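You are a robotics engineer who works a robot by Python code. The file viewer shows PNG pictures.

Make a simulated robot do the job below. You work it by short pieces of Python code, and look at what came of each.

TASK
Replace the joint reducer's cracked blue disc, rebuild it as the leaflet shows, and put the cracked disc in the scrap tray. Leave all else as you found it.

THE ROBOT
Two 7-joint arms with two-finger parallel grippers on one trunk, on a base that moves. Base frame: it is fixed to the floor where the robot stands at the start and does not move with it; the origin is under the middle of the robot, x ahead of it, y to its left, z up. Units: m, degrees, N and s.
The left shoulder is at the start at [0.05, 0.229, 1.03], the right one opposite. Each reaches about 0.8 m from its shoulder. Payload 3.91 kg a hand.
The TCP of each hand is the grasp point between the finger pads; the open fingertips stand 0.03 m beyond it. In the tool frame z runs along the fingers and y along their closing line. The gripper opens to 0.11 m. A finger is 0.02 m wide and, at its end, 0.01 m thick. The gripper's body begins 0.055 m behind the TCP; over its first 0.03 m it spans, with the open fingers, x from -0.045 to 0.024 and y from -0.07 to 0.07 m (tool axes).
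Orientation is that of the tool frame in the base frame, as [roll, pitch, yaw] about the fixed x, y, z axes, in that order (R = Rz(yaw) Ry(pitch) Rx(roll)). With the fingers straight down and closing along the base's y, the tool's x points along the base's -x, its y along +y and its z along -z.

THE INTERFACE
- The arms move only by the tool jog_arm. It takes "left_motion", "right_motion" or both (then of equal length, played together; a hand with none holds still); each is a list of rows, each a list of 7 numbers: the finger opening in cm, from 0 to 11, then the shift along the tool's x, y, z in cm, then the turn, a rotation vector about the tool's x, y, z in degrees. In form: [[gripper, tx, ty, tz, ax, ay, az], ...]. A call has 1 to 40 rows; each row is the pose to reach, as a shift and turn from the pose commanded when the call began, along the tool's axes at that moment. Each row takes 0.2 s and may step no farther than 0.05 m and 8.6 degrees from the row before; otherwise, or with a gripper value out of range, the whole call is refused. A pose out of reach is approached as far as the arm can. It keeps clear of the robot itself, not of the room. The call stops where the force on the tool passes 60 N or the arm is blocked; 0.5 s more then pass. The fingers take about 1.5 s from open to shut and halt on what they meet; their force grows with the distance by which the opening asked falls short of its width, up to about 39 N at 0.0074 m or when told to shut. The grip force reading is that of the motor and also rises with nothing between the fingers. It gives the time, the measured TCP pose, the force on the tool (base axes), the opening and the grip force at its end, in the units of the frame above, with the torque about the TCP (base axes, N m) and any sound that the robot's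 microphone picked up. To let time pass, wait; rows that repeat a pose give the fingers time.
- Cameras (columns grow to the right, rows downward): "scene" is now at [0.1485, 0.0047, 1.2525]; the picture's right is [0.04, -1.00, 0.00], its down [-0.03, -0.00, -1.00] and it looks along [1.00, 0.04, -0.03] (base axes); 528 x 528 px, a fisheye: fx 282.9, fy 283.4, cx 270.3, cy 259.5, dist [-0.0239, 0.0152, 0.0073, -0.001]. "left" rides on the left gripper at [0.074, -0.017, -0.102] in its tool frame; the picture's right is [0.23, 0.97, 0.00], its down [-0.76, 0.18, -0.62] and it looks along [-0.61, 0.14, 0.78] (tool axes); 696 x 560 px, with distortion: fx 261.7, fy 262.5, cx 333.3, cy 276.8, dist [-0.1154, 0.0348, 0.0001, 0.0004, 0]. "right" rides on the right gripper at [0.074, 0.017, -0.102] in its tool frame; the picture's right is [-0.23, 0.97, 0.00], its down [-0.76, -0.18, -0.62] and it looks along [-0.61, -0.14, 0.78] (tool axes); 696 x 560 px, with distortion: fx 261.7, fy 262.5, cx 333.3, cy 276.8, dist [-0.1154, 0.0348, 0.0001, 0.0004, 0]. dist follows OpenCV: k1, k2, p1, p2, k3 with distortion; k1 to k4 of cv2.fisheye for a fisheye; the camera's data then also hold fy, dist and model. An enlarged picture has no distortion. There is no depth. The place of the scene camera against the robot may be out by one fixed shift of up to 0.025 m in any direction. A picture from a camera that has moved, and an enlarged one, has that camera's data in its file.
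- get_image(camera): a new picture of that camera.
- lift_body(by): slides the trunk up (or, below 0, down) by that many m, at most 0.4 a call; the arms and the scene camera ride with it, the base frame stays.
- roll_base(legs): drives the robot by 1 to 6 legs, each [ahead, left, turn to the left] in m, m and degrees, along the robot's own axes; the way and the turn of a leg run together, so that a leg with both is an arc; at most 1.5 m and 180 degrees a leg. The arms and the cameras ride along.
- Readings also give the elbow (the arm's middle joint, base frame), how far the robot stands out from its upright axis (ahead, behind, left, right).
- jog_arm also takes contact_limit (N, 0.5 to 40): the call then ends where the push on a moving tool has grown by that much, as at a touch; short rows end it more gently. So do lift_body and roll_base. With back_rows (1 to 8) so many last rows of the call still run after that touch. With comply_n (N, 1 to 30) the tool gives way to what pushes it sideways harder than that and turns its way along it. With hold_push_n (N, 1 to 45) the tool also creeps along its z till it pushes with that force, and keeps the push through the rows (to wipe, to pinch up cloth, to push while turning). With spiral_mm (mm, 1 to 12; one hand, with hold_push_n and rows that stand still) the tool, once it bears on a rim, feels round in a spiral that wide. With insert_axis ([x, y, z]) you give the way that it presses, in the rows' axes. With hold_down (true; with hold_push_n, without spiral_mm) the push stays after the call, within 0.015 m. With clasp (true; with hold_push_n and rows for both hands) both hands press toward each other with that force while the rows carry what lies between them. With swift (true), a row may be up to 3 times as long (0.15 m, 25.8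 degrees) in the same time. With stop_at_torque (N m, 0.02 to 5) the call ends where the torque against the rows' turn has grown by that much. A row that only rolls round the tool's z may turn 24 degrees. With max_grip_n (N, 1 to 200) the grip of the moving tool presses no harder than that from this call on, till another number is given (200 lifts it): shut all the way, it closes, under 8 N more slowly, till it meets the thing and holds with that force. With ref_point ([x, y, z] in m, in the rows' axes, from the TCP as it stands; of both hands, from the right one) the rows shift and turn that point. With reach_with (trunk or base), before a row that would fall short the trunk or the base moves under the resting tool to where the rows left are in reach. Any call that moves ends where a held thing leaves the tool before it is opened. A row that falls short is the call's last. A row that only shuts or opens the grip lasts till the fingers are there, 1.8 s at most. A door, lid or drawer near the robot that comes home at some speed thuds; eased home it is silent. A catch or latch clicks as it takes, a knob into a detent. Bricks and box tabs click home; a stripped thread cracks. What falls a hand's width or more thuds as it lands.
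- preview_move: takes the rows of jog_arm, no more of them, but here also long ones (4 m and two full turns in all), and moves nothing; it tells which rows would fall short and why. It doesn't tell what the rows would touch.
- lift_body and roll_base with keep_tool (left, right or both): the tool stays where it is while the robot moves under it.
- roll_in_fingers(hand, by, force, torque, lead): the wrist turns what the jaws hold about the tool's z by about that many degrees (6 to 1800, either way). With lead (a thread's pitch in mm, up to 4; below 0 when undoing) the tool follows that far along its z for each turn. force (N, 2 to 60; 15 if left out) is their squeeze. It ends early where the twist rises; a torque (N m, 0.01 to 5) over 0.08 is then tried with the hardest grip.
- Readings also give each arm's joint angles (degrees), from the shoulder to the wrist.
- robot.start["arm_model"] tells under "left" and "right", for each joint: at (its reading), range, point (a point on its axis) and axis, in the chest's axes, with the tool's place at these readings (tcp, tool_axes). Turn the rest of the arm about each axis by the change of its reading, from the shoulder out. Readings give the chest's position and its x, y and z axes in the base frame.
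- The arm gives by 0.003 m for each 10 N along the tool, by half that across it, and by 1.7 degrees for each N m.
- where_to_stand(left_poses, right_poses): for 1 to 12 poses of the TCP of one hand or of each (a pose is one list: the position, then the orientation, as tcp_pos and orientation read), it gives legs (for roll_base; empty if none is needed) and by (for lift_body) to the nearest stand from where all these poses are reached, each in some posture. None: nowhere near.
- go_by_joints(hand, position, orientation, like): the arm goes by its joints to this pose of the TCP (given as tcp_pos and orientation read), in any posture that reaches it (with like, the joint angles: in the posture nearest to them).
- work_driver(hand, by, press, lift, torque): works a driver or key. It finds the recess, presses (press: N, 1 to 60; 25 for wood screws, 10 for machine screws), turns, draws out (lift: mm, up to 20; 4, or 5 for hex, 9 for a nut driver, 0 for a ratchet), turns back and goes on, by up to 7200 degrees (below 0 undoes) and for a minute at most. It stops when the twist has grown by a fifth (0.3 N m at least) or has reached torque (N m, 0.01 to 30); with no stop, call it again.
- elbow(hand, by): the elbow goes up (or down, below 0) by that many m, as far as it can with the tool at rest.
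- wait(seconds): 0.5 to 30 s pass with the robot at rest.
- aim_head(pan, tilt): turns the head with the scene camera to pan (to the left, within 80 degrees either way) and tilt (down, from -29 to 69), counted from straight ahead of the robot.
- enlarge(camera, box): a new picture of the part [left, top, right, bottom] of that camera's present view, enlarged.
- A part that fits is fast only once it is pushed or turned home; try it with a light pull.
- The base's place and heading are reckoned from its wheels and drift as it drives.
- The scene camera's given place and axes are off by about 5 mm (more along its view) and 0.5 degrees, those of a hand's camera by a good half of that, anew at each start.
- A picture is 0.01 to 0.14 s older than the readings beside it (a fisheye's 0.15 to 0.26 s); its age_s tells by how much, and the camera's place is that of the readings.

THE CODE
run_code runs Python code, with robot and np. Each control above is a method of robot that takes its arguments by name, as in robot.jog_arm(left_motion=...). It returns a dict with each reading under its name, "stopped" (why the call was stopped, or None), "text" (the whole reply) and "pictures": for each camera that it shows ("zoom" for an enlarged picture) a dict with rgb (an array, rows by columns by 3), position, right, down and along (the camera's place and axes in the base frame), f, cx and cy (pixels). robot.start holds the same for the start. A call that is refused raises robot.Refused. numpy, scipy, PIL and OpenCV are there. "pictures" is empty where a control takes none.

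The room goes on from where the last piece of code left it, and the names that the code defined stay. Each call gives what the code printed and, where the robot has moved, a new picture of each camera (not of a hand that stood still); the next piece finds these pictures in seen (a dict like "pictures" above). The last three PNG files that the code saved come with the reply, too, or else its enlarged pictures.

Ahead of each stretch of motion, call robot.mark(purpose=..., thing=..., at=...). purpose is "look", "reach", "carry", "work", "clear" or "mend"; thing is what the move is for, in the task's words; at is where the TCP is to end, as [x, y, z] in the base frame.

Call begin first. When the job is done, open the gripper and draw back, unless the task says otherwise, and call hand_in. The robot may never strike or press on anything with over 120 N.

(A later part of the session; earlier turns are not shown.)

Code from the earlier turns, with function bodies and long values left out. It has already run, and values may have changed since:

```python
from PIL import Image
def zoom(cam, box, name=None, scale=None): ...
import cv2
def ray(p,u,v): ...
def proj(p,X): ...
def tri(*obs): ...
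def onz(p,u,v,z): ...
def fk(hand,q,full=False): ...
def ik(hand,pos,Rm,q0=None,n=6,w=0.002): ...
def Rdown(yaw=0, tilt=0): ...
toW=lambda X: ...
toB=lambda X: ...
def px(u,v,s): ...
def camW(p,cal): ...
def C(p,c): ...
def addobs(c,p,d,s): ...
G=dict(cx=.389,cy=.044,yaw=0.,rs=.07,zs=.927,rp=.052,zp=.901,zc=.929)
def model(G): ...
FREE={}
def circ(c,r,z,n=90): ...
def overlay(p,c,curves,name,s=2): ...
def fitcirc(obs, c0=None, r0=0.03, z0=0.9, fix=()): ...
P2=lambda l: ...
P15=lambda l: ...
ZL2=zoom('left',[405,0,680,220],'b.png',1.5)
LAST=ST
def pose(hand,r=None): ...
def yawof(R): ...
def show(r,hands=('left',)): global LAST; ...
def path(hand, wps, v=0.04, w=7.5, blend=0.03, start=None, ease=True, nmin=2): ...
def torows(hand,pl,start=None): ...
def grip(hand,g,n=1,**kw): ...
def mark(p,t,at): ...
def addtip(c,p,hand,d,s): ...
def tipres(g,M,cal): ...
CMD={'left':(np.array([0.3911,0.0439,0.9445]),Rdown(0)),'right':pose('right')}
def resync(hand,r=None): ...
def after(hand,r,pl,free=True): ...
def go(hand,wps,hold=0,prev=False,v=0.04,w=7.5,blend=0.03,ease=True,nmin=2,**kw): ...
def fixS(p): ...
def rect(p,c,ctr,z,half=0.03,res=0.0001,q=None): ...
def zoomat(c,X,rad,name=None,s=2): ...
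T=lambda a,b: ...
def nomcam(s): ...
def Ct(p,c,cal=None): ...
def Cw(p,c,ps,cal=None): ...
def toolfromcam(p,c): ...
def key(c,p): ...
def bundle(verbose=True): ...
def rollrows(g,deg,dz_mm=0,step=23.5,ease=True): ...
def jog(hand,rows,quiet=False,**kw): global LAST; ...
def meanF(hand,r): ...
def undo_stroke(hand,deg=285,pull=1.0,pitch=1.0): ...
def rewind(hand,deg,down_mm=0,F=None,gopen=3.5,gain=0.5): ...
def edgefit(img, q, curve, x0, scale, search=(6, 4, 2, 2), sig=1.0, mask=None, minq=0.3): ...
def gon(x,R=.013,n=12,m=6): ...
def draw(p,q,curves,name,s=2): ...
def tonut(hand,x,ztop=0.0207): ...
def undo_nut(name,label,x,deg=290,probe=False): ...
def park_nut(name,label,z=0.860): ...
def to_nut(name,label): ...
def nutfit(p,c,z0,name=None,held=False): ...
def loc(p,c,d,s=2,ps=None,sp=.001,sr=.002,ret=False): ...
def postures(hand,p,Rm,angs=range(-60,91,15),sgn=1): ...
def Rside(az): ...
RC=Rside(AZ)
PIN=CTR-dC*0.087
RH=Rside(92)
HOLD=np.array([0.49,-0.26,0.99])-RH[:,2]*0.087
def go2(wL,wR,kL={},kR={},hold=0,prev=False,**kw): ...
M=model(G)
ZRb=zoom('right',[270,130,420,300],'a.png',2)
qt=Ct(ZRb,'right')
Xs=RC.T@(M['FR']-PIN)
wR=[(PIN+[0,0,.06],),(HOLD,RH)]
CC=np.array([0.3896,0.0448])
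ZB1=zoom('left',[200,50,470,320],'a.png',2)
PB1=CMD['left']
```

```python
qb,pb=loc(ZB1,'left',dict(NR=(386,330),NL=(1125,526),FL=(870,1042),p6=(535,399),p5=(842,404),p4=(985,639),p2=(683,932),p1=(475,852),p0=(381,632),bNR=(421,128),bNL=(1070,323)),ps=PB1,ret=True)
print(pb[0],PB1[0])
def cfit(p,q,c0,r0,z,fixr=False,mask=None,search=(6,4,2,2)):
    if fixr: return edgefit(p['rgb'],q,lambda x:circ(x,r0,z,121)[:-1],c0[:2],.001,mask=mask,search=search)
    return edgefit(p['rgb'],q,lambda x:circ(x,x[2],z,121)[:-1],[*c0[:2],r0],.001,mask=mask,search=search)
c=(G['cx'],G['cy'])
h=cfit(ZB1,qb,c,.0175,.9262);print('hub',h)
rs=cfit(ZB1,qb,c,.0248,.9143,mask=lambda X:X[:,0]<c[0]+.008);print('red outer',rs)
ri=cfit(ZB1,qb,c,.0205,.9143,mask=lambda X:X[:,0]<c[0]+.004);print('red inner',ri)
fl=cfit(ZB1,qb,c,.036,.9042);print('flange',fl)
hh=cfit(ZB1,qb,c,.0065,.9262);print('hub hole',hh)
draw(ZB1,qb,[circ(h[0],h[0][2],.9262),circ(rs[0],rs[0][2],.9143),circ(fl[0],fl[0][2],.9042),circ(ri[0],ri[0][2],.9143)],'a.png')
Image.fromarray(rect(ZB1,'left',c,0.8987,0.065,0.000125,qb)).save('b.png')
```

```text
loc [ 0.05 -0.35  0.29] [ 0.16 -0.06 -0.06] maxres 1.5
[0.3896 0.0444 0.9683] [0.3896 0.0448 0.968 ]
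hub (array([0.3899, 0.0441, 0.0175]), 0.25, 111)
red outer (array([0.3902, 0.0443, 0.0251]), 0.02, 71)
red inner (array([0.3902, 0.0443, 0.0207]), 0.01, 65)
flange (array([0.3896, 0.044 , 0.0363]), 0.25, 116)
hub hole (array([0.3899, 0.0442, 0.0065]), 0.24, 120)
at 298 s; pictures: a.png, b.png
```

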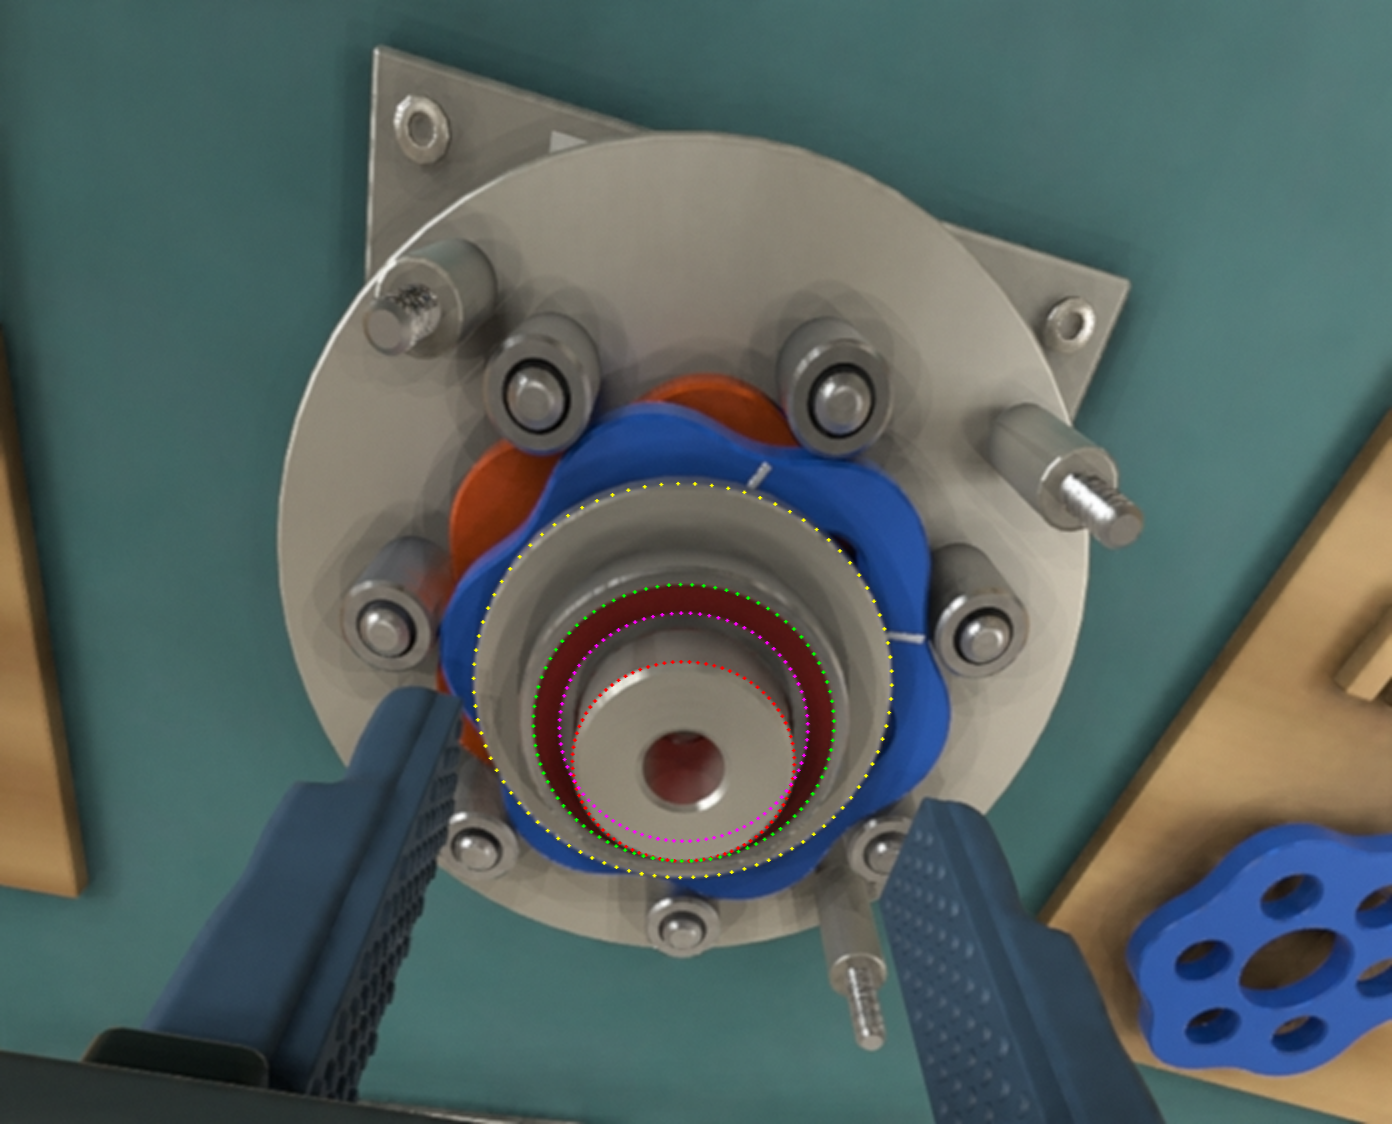

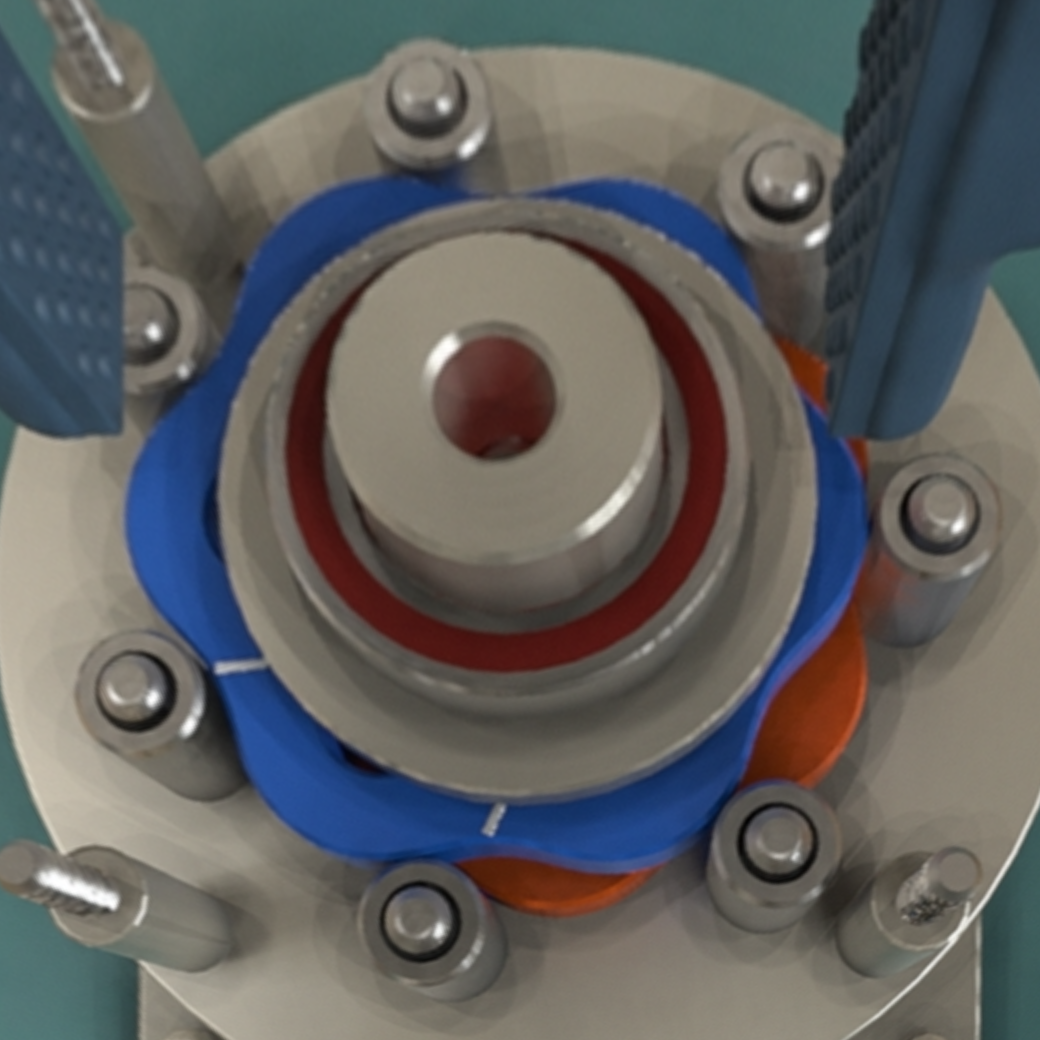

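```python
BG=np.array([0.3899,0.0446,0.9365])
go('left',[(BG,)],v=0.012,hold=1)
jog('left',[[0,0,0,0,0,0,0]]*3,max_grip_n=25)
ZB2=zoom('left',[180,40,490,330]);PB2=CMD['left']
mark('carry','bearing',BG+[0,0,.03])
go('left',[(BG+[0,0,.03],)],v=0.004,contact_limit=12,hold=2)
ZB3=zoom('left',[200,50,470,320],'a.png',2);PB3=CMD['left']
zoom('scene',[180,215,280,315],'b.png',2);zoom('right',[335,120,445,220],'c.png',2)
```

```text
t 298.8 stopped None
  left p [0.3896 0.0435 0.9366] zax [  0.    0.2 -57.3] yaw -0.17 F [0.7 0.1 0.6] T [-0.02 -0.    0.  ] open 0.0658 gf 0.0 q [109.2, 23.0, -104.3, 108.4, -75.0, 78.6, -98.4]
   {"left joints allow a turn about the tool's z of": [70.0, -300.0]}
   meas-cmd [-0.32 -1.12  0.1   0.2  -0.   -0.17]
t 300.2 stopped None
  left p [0.3897 0.0435 0.9366] zax [  0.    0.2 -57.3] yaw -0.17 F [ 0.1  0.3 -0.1] T [-0.03  0.03  0.01] open 0.0544 gf 21.8 q [109.2, 22.9, -104.3, 108.3, -75.0, 78.7, -98.4]
   {'left_mean force': [-0.19, 0.14, 0.11], 'right_mean force': [0.07, 0.05, -1.35], "left joints allow a turn about the tool's z of": [70.0, -300.0]}
   meas-cmd [-0.22 -1.15  0.1   0.2  -0.   -0.17]
t 302.8 stopped None
  left p [0.3908 0.0449 0.9658] zax [  0.    0.2 -57.3] yaw -0.17 F [ 0.2 -0.3 -0.5] T [0.   0.02 0.  ] open 0.0544 gf 22.4 q [112.3, 23.2, -102.6, 107.3, -71.3, 81.1, -99.8]
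   {'left_mean force': [0.1, 0.01, -0.62], 'right_mean force': [0.22, 0.03, -1.71], "left joints allow a turn about the tool's z of": [70.0, -300.0]}
   meas-cmd [ 0.87  0.34 -0.7   0.2  -0.   -0.17]
at 303 s; pictures: scene, left, a.png, b.png, c.png
```

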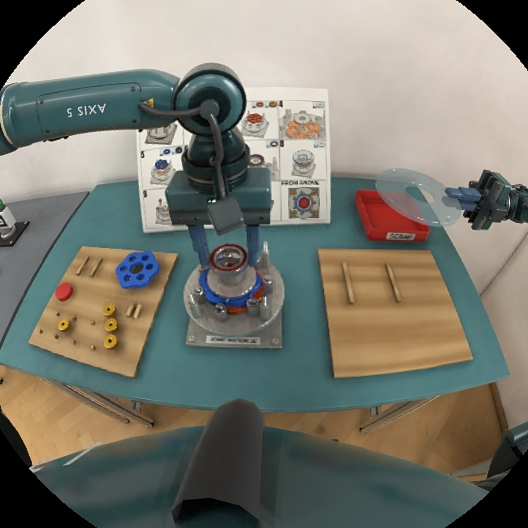

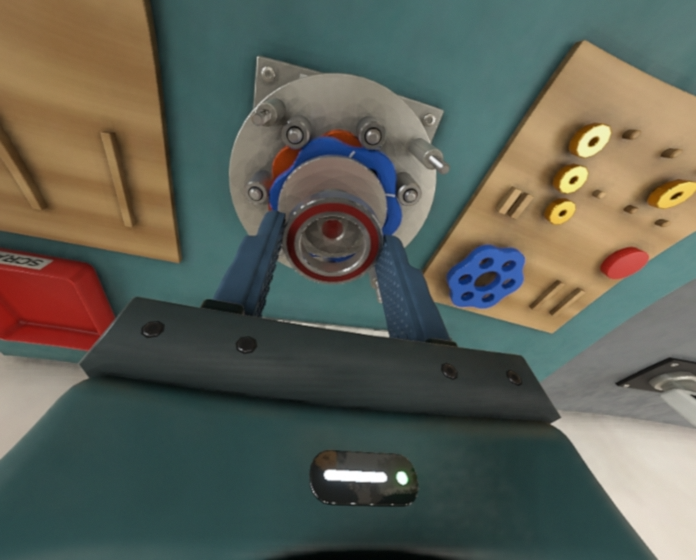

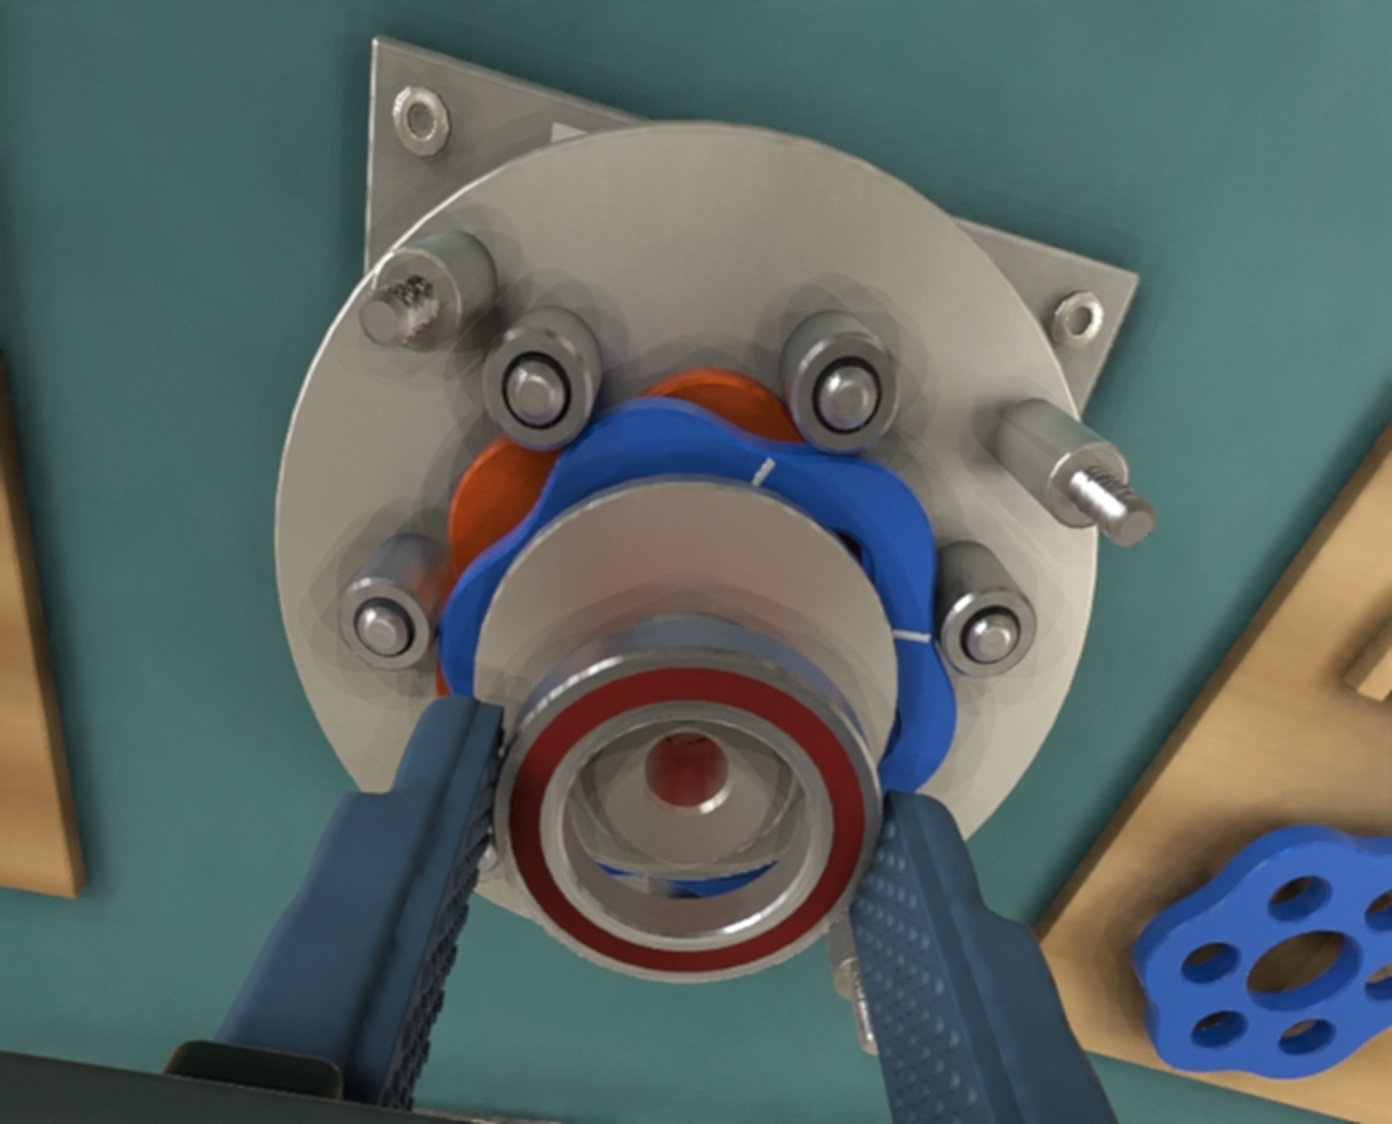

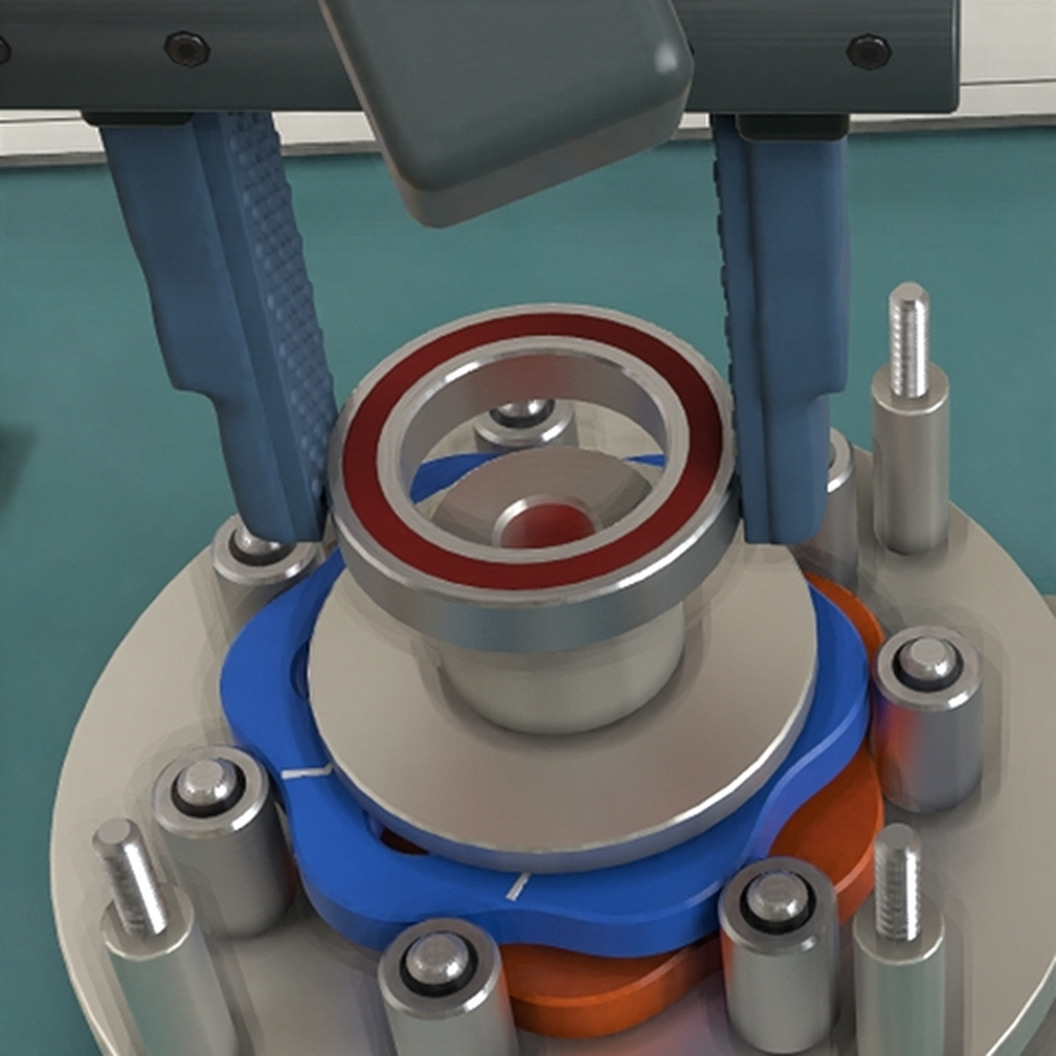

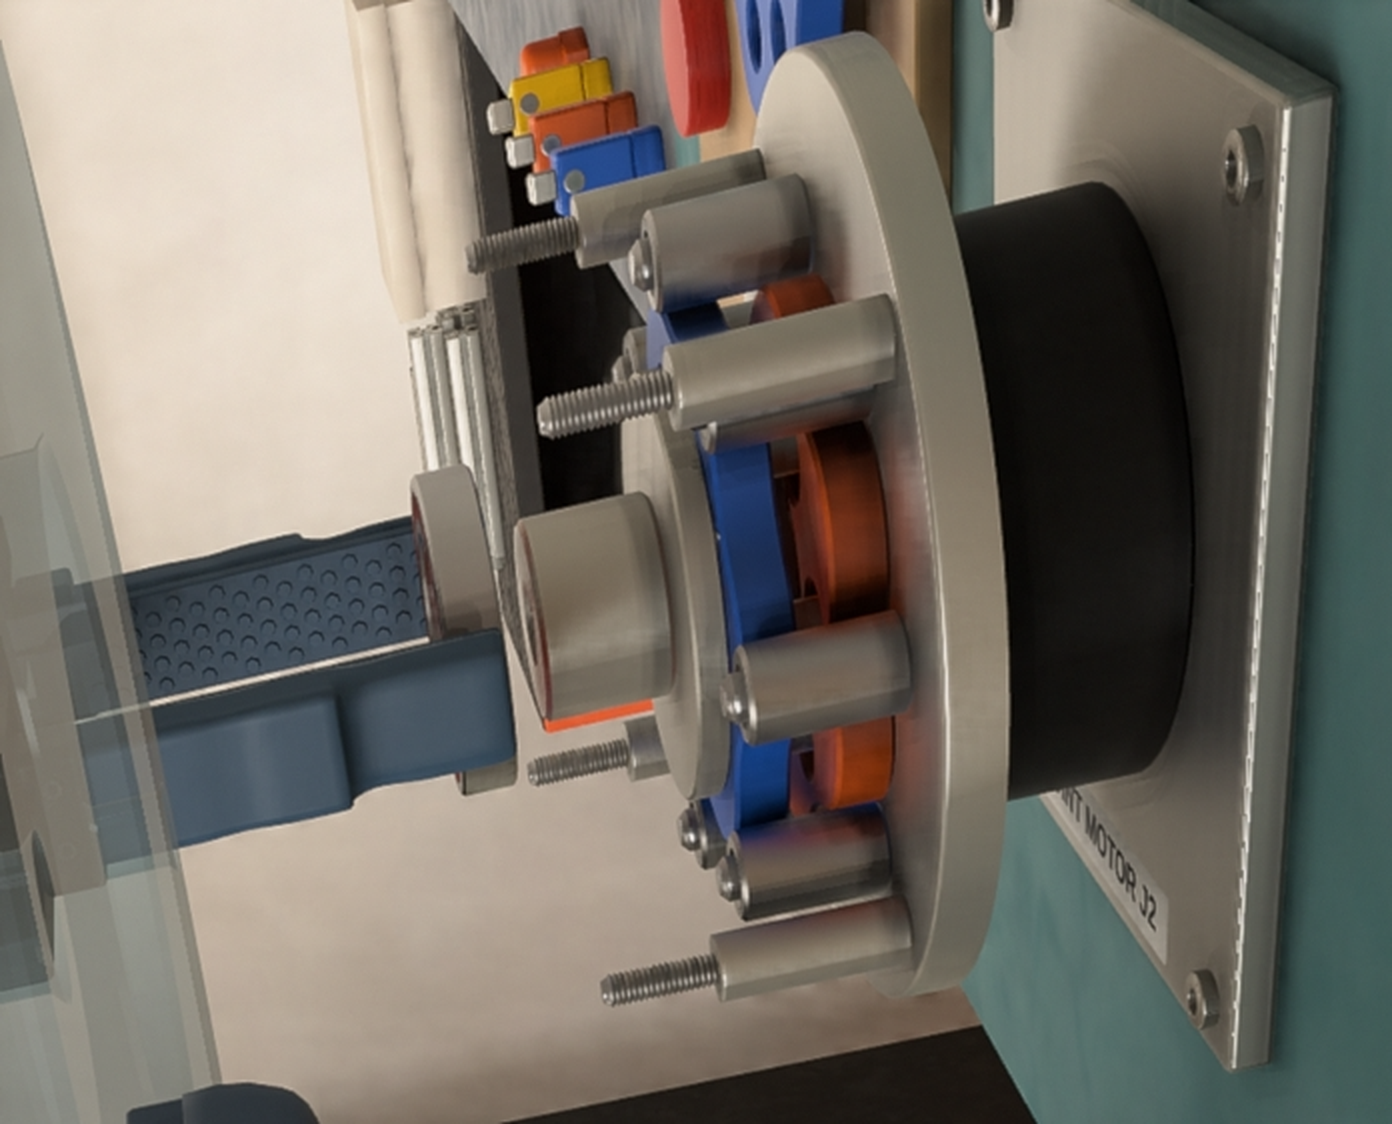

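```python
q=Cw(ZL2,'left',(np.array([0.4929,0.0301,1.1828]),toolfromcam(ZL2,'left')[1]))
Xr=np.array([onz(q,*px(u,v,1.5),0.835) for u,v in [(443,603),(372,705),(511,633),(437,731)]]);print(Xr,Xr.mean(0))
qt=Ct(ZB3,'left');BEAR_T=cfit(ZB3,qt,(0,0),.0251,0.0222,search=(8,4,2,2));print('bearing in tool',BEAR_T)
BP=Xr.mean(0)[:2]
mark('carry','bearing',[*BP,0.867])
go('left',[([BG[0],BG[1],0.985],),([BP[0],BP[1],0.975],),([*BP,0.874],)],blend=0.05,hold=1)
zoomat('left',[*BP,0.84],0.05,'a.png')
```

```text
[[0.4424 0.3486 0.835 ]
 [0.4907 0.347  0.835 ]
 [0.4462 0.3891 0.835 ]
 [0.4944 0.3875 0.835 ]] [0.4684 0.368  0.835 ]
bearing in tool (array([-0.0003,  0.0001,  0.0252]), 0.02, 120)
t 305.9 stopped None
  left p [0.4687 0.368  0.8752] zax [  0.    0.2 -57.3] yaw -0.17 F [-0.2  0.3  0. ] T [-0.02 -0.01 -0.02] open 0.0544 gf 22.9 q [102.4, 63.4, -111.1, 95.0, -85.4, 79.7, -149.9]
   {"left joints allow a turn about the tool's z of": [20.0, -320.0]}
   meas-cmd [ 0.24 -0.05  1.2   0.2  -0.   -0.17]
at 306 s; pictures: scene, left, a.png
```

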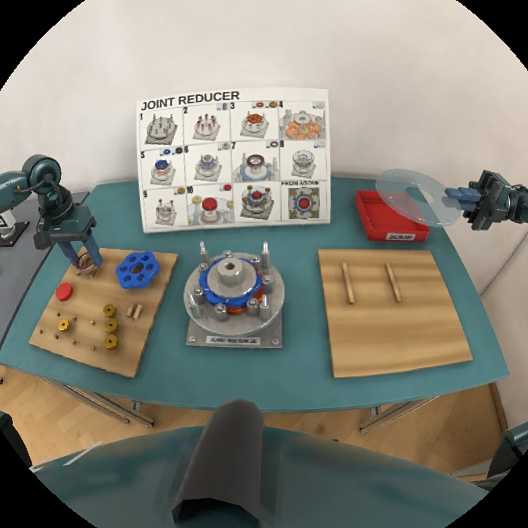

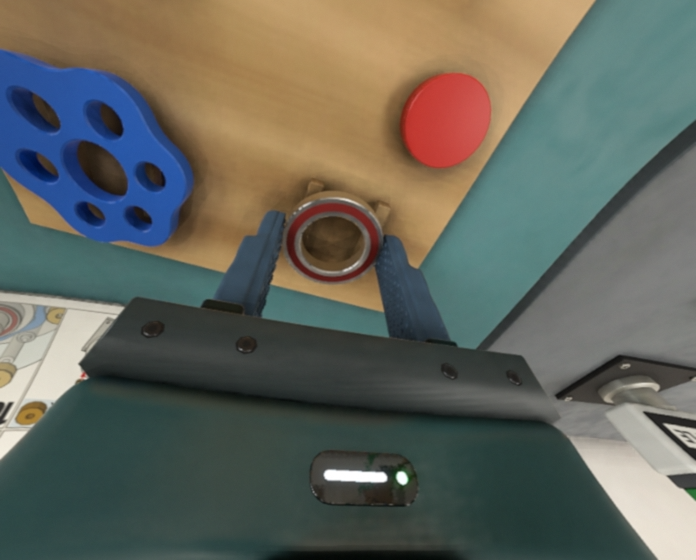

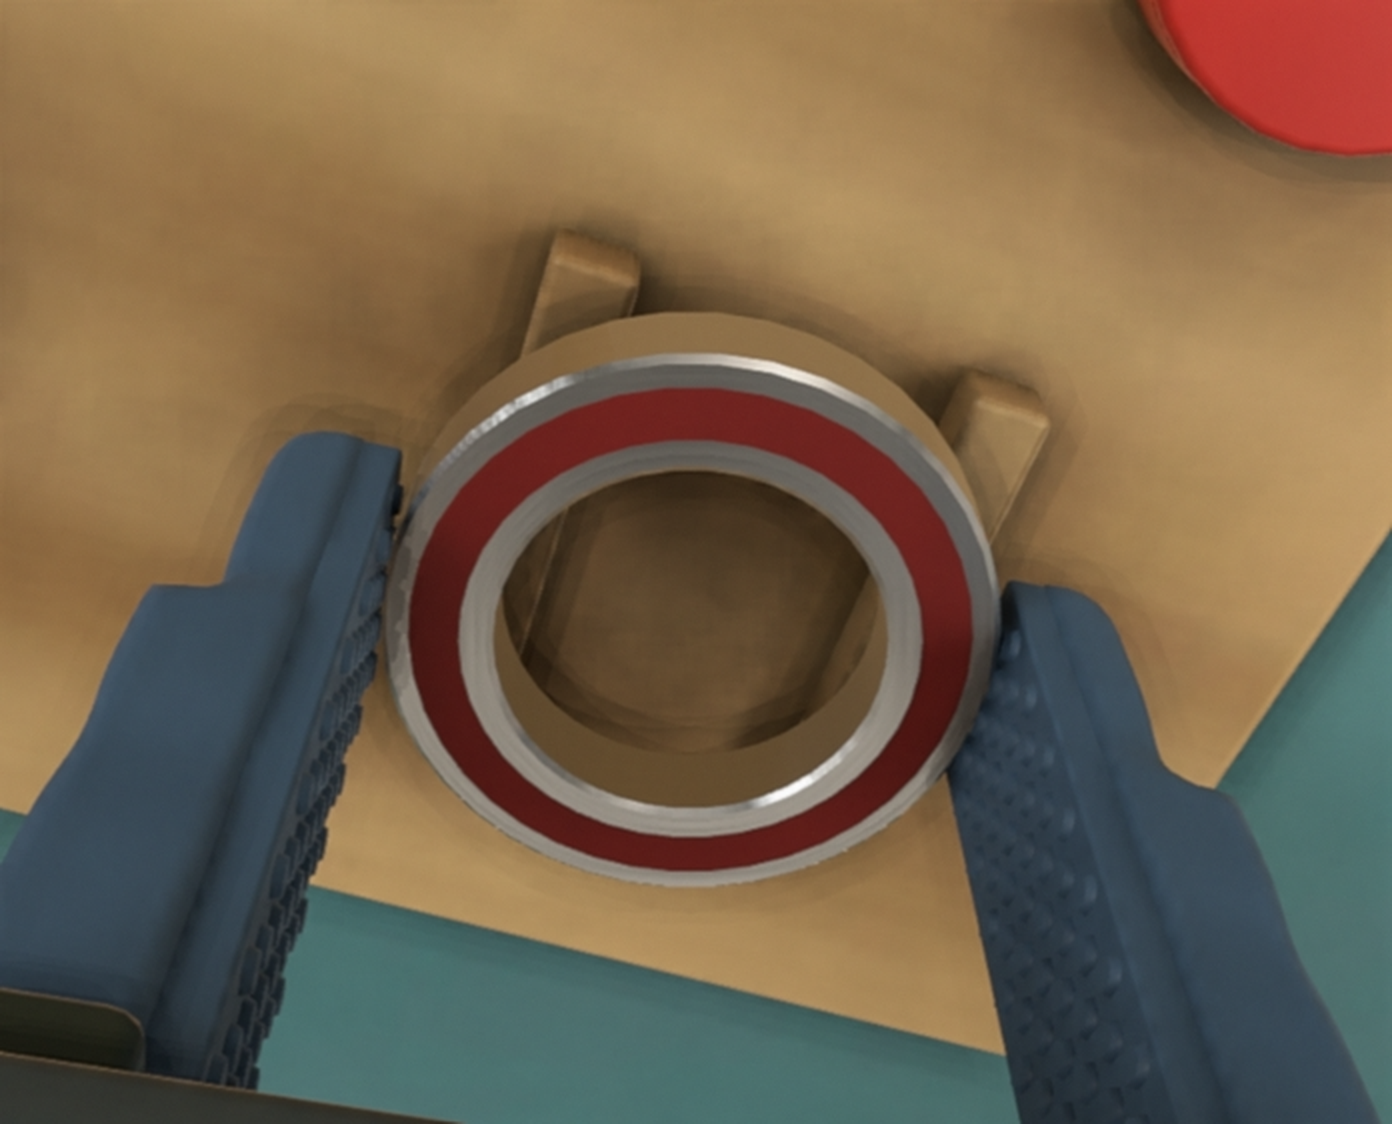

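```python
r=go('left',[([*BP,0.8672],)],v=0.003,hold=2)
if meanF('left',r)[2]<0.2: r=go('left',[([*BP,0.8657],)],v=0.003,hold=2)
BPZ=CMD['left'][0][2]
mark('clear','bearing',[*BP,0.91])
jog('left',[[6.6,0,0,0,0,0,0]],quiet=True)
CG=np.array([0.3898,0.0445,0.9375])
mark('reach','output carrier',CG)
go('left',[([*BP,0.975],),([CG[0],CG[1]+0.01,0.985],None,4.6),([*CG[:2],0.962],)],blend=0.05,hold=1)
ZB4=zoom('left',[200,50,470,320],'a.png',2);PB4=CMD['left']
```

```text
t 307.4 stopped None
  left p [0.4685 0.3674 0.8668] zax [  0.    0.2 -57.3] yaw -0.17 F [-1.  -0.5 -1.8] T [-0.04  0.03 -0.03] open 0.0544 gf 22.4 q [101.6, 63.2, -111.3, 94.7, -85.7, 78.8, -149.9]
   {'left_mean force': [0.02, -0.26, -0.69], 'right_mean force': [0.06, 0.04, -1.15], "left joints allow a turn about the tool's z of": [20.0, -320.0]}
   meas-cmd [ 0.09 -0.64 -0.4   0.2  -0.   -0.17]
t 308.3 stopped None
  left p [0.4686 0.3673 0.8663] zax [ -0.1   0.2 -57.3] yaw -0.17 F [-0.4  0.8  1.1] T [-0.05  0.01 -0.02] open 0.0544 gf 22.5 q [101.4, 63.2, -111.3, 94.7, -85.7, 78.7, -150.0]
   {'left_mean force': [-0.02, 0.2, 0.87], 'right_mean force': [-0.17, 0.1, -1.56], "left joints allow a turn about the tool's z of": [20.0, -320.0]}
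   meas-cmd [ 0.17 -0.76  0.6   0.2   0.1  -0.17]
t 311.9 stopped None
  left p [0.3886 0.0425 0.9623] zax [ -0.    0.1 -57.3] yaw 0.13 F [-0.4  0.1  0.7] T [-0.01  0.03 -0.01] open 0.0458 gf 0.0 q [111.5, 23.1, -102.3, 107.7, -72.1, 80.9, -98.9]
   {"left joints allow a turn about the tool's z of": [70.0, -300.0]}
   meas-cmd [-1.19 -2.02  0.3   0.1   0.    0.13]
at 312 s; pictures: scene, left, a.png
```

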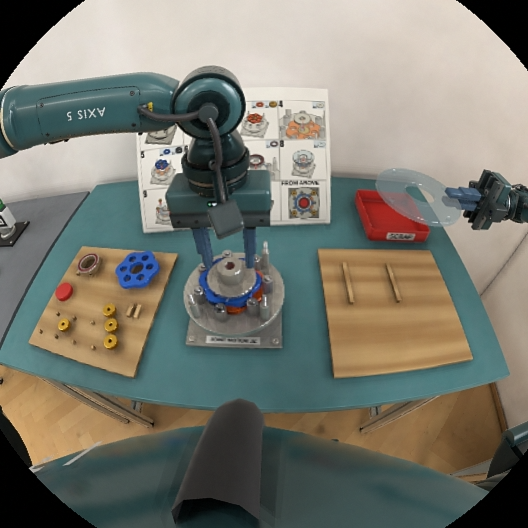

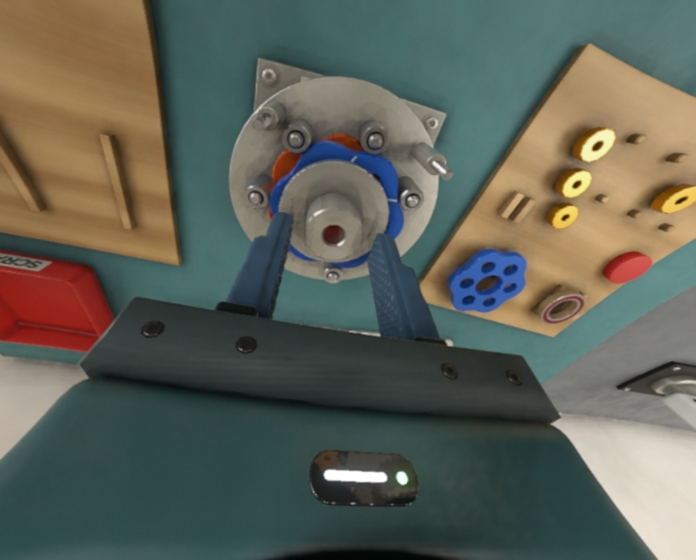

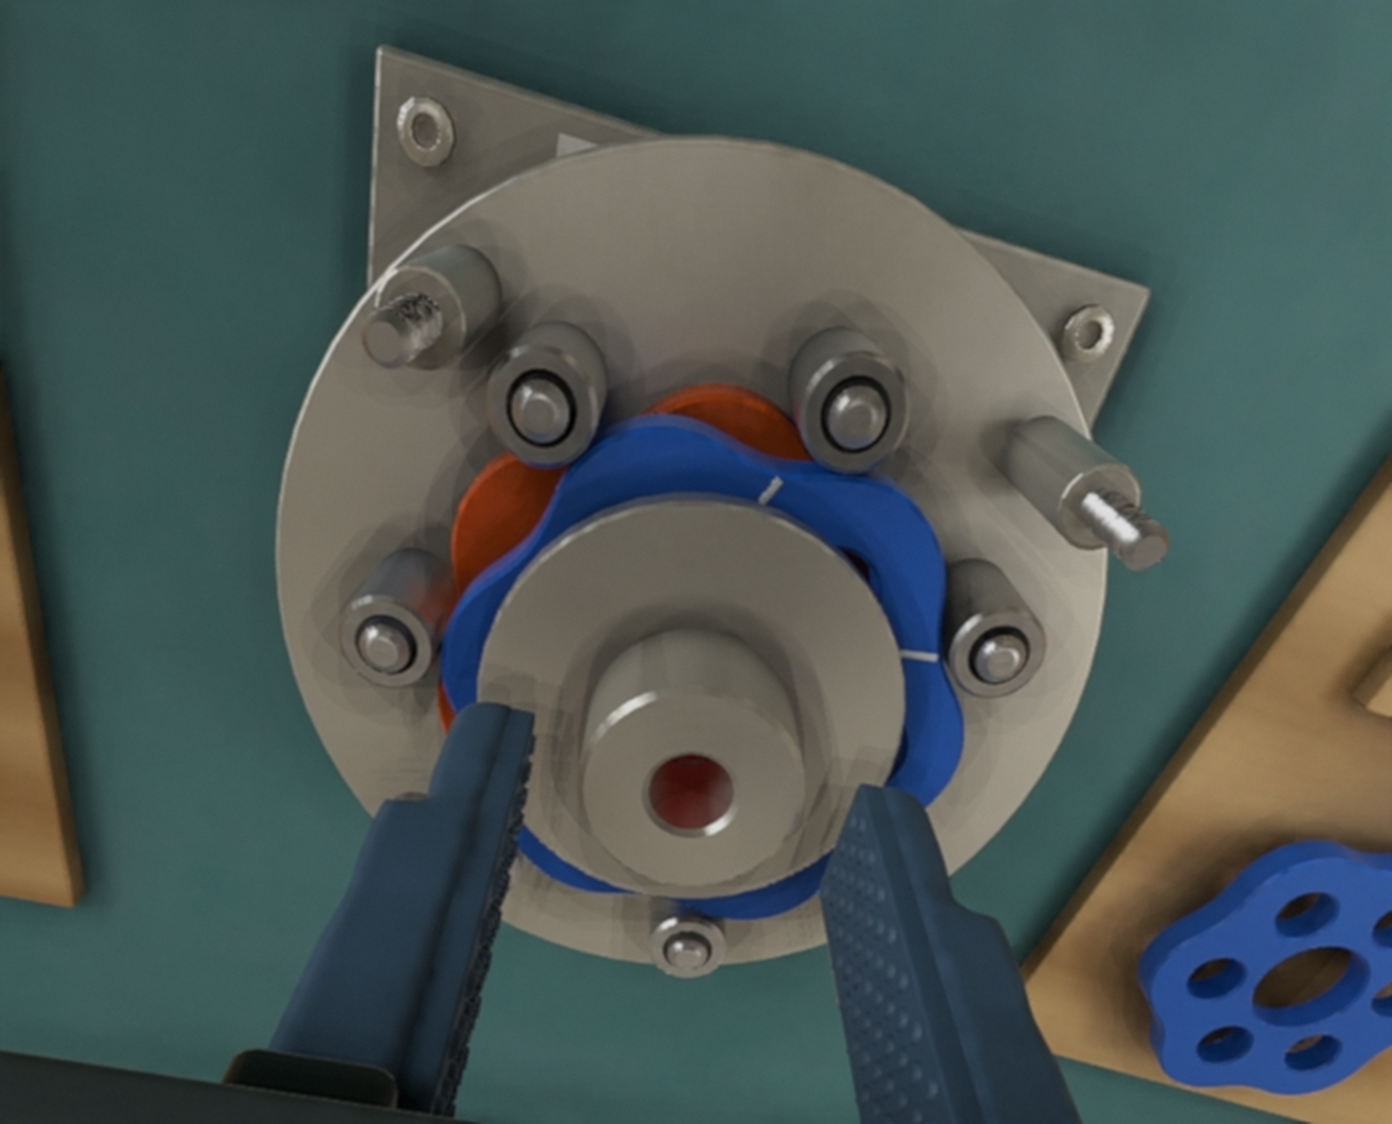

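```python
REF=[(ZB1,qb)]
def autoloc(p,c,ps,ref=None,keys=None,verbose=False):
    rp,rq=ref or REF[0];M=model(G);M.update({k:FREE[k] for k in ('bNR','bNL')});q=Cw(p,c,ps);d={}
    for k in keys or [k for k in M if k!='cap']:
        X=M[k];hs=0.0022 if k in('NL','NR','FL','FR') else 0.0042
        uv=proj(q,X)[0];uv0=proj(rq,X)[0]
        if min(uv.min(),uv0.min())<12 or uv[0]>p['rgb'].shape[1]-12 or uv[1]>p['rgb'].shape[0]-12: continue
        A=cv2.cvtColor(rect(rp,c,X,X[2],hs,.0001,rq),cv2.COLOR_RGB2GRAY);B=cv2.cvtColor(rect(p,c,X,X[2],hs+.003,.0001,q),cv2.COLOR_RGB2GRAY)
        m=cv2.matchTemplate(B,A,cv2.TM_CCOEFF_NORMED);_,s,_,(j,i)=cv2.minMaxLoc(m)
        dx=np.array([-(i-30)*.0001,-(j-30)*.0001,0])
        if verbose: print(k,round(s,2),dx[:2]*1000)
        if s>0.8: d[k]=tuple(proj(q,X+dx)[0])
    print('marks',list(d));return loc(p,c,d,1,ps,ret=True)
q4,p4=autoloc(ZB4,'left',PB4,verbose=True);print(p4[0]-PB4[0])
h=cfit(ZB4,q4,c,.0065,.9262);print(h,cfit(ZB4,q4,c,.0175,.9262))
CG[:2]=h[0][:2]-(p4[0]-PB4[0])[:2];CG[0]-=0.0001;print(CG)
go('left',[(CG,)],v=0.012,hold=1)
jog('left',[[0,0,0,0,0,0,0]]*3,max_grip_n=30)
ZB5=zoom('left',[180,40,490,330]);PB5=CMD['left']
mark('carry','output carrier',CG+[0,0,.035])
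go('left',[(CG+[0,0,.035],)],v=0.004,contact_limit=12,hold=2)
ZB6=zoom('left',[200,50,470,320],'a.png',2);PB6=CMD['left']
ZS9=fixS(zoom('scene',[180,215,280,315],'b.png',2));ZR9=zoom('right',[335,120,445,220],'c.png',2)
```

```text
FL 0.55 [ 1.1 -0.2]
NL 0.96 [0.6 1.3]
NR 0.97 [0.4 1.3]
FR 0.69 [-3. -3.]
p0 0.99 [0.1 1.2]
p1 0.36 [3.  1.8]
p2 0.98 [0.2 1. ]
p3 0.54 [-1.2 -3. ]
p4 0.99 [0.5 1.2]
p5 0.99 [0.4 1.3]
p6 0.99 [0.3 1.3]
bNR 0.98 [0.  1.5]
bNL 0.99 [0.3 1.6]
marks ['NL', 'NR', 'p0', 'p2', 'p4', 'p5', 'p6', 'bNR', 'bNL']
loc [-0.45 -1.16  0.08] [-0.05 -0.08  0.09] maxres 0.5
[-0.0005 -0.0012  0.0001]
(array([0.3901, 0.0442, 0.0065]), 0.01, 120) (array([0.3899, 0.0443, 0.0173]), 0.45, 91)
[0.3905 0.0454 0.9375]
t 313.4 stopped None
  left p [0.3905 0.0447 0.938 ] zax [  0.1   0.1 -57.3] yaw 0.13 F [ 0.  -0.4  0.1] T [0.04 0.   0.01] open 0.0458 gf 0.0 q [109.1, 23.3, -104.1, 108.5, -75.2, 78.8, -98.3]
   {"left joints allow a turn about the tool's z of": [70.0, -300.0]}
   meas-cmd [ 0.01 -0.7   0.5   0.1  -0.1   0.13]
t 314.8 stopped None
  left p [0.3912 0.0439 0.9384] zax [ -0.    0.1 -57.3] yaw 0.13 F [-0.2 -0.4  0.2] T [0.04 0.01 0.02] open 0.034 gf 26.2 q [109.1, 23.2, -104.0, 108.4, -75.1, 78.9, -98.3]
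   {'left_mean force': [-0.26, -0.16, 0.56], 'right_mean force': [-0.04, 0.06, -1.57], "left joints allow a turn about the tool's z of": [70.0, -300.0]}
   meas-cmd [ 0.74 -1.5   0.9   0.1   0.    0.13]
t 317.6 stopped None
  left p [0.3908 0.0446 0.9724] zax [ -0.    0.1 -57.3] yaw 0.13 F [-0.4 -0.1 -1.5] T [ 0.    0.01 -0.02] open 0.034 gf 26.6 q [112.6, 23.5, -101.7, 107.1, -70.8, 81.9, -99.7]
   {'left_mean force': [0.28, 0.29, -1.79], 'right_mean force': [0.11, 0.17, -1.89], "left joints allow a turn about the tool's z of": [70.0, -300.0]}
   meas-cmd [ 0.3  -0.77 -0.1   0.1   0.    0.13]
at 318 s; pictures: scene, left, a.png, b.png, c.png
```

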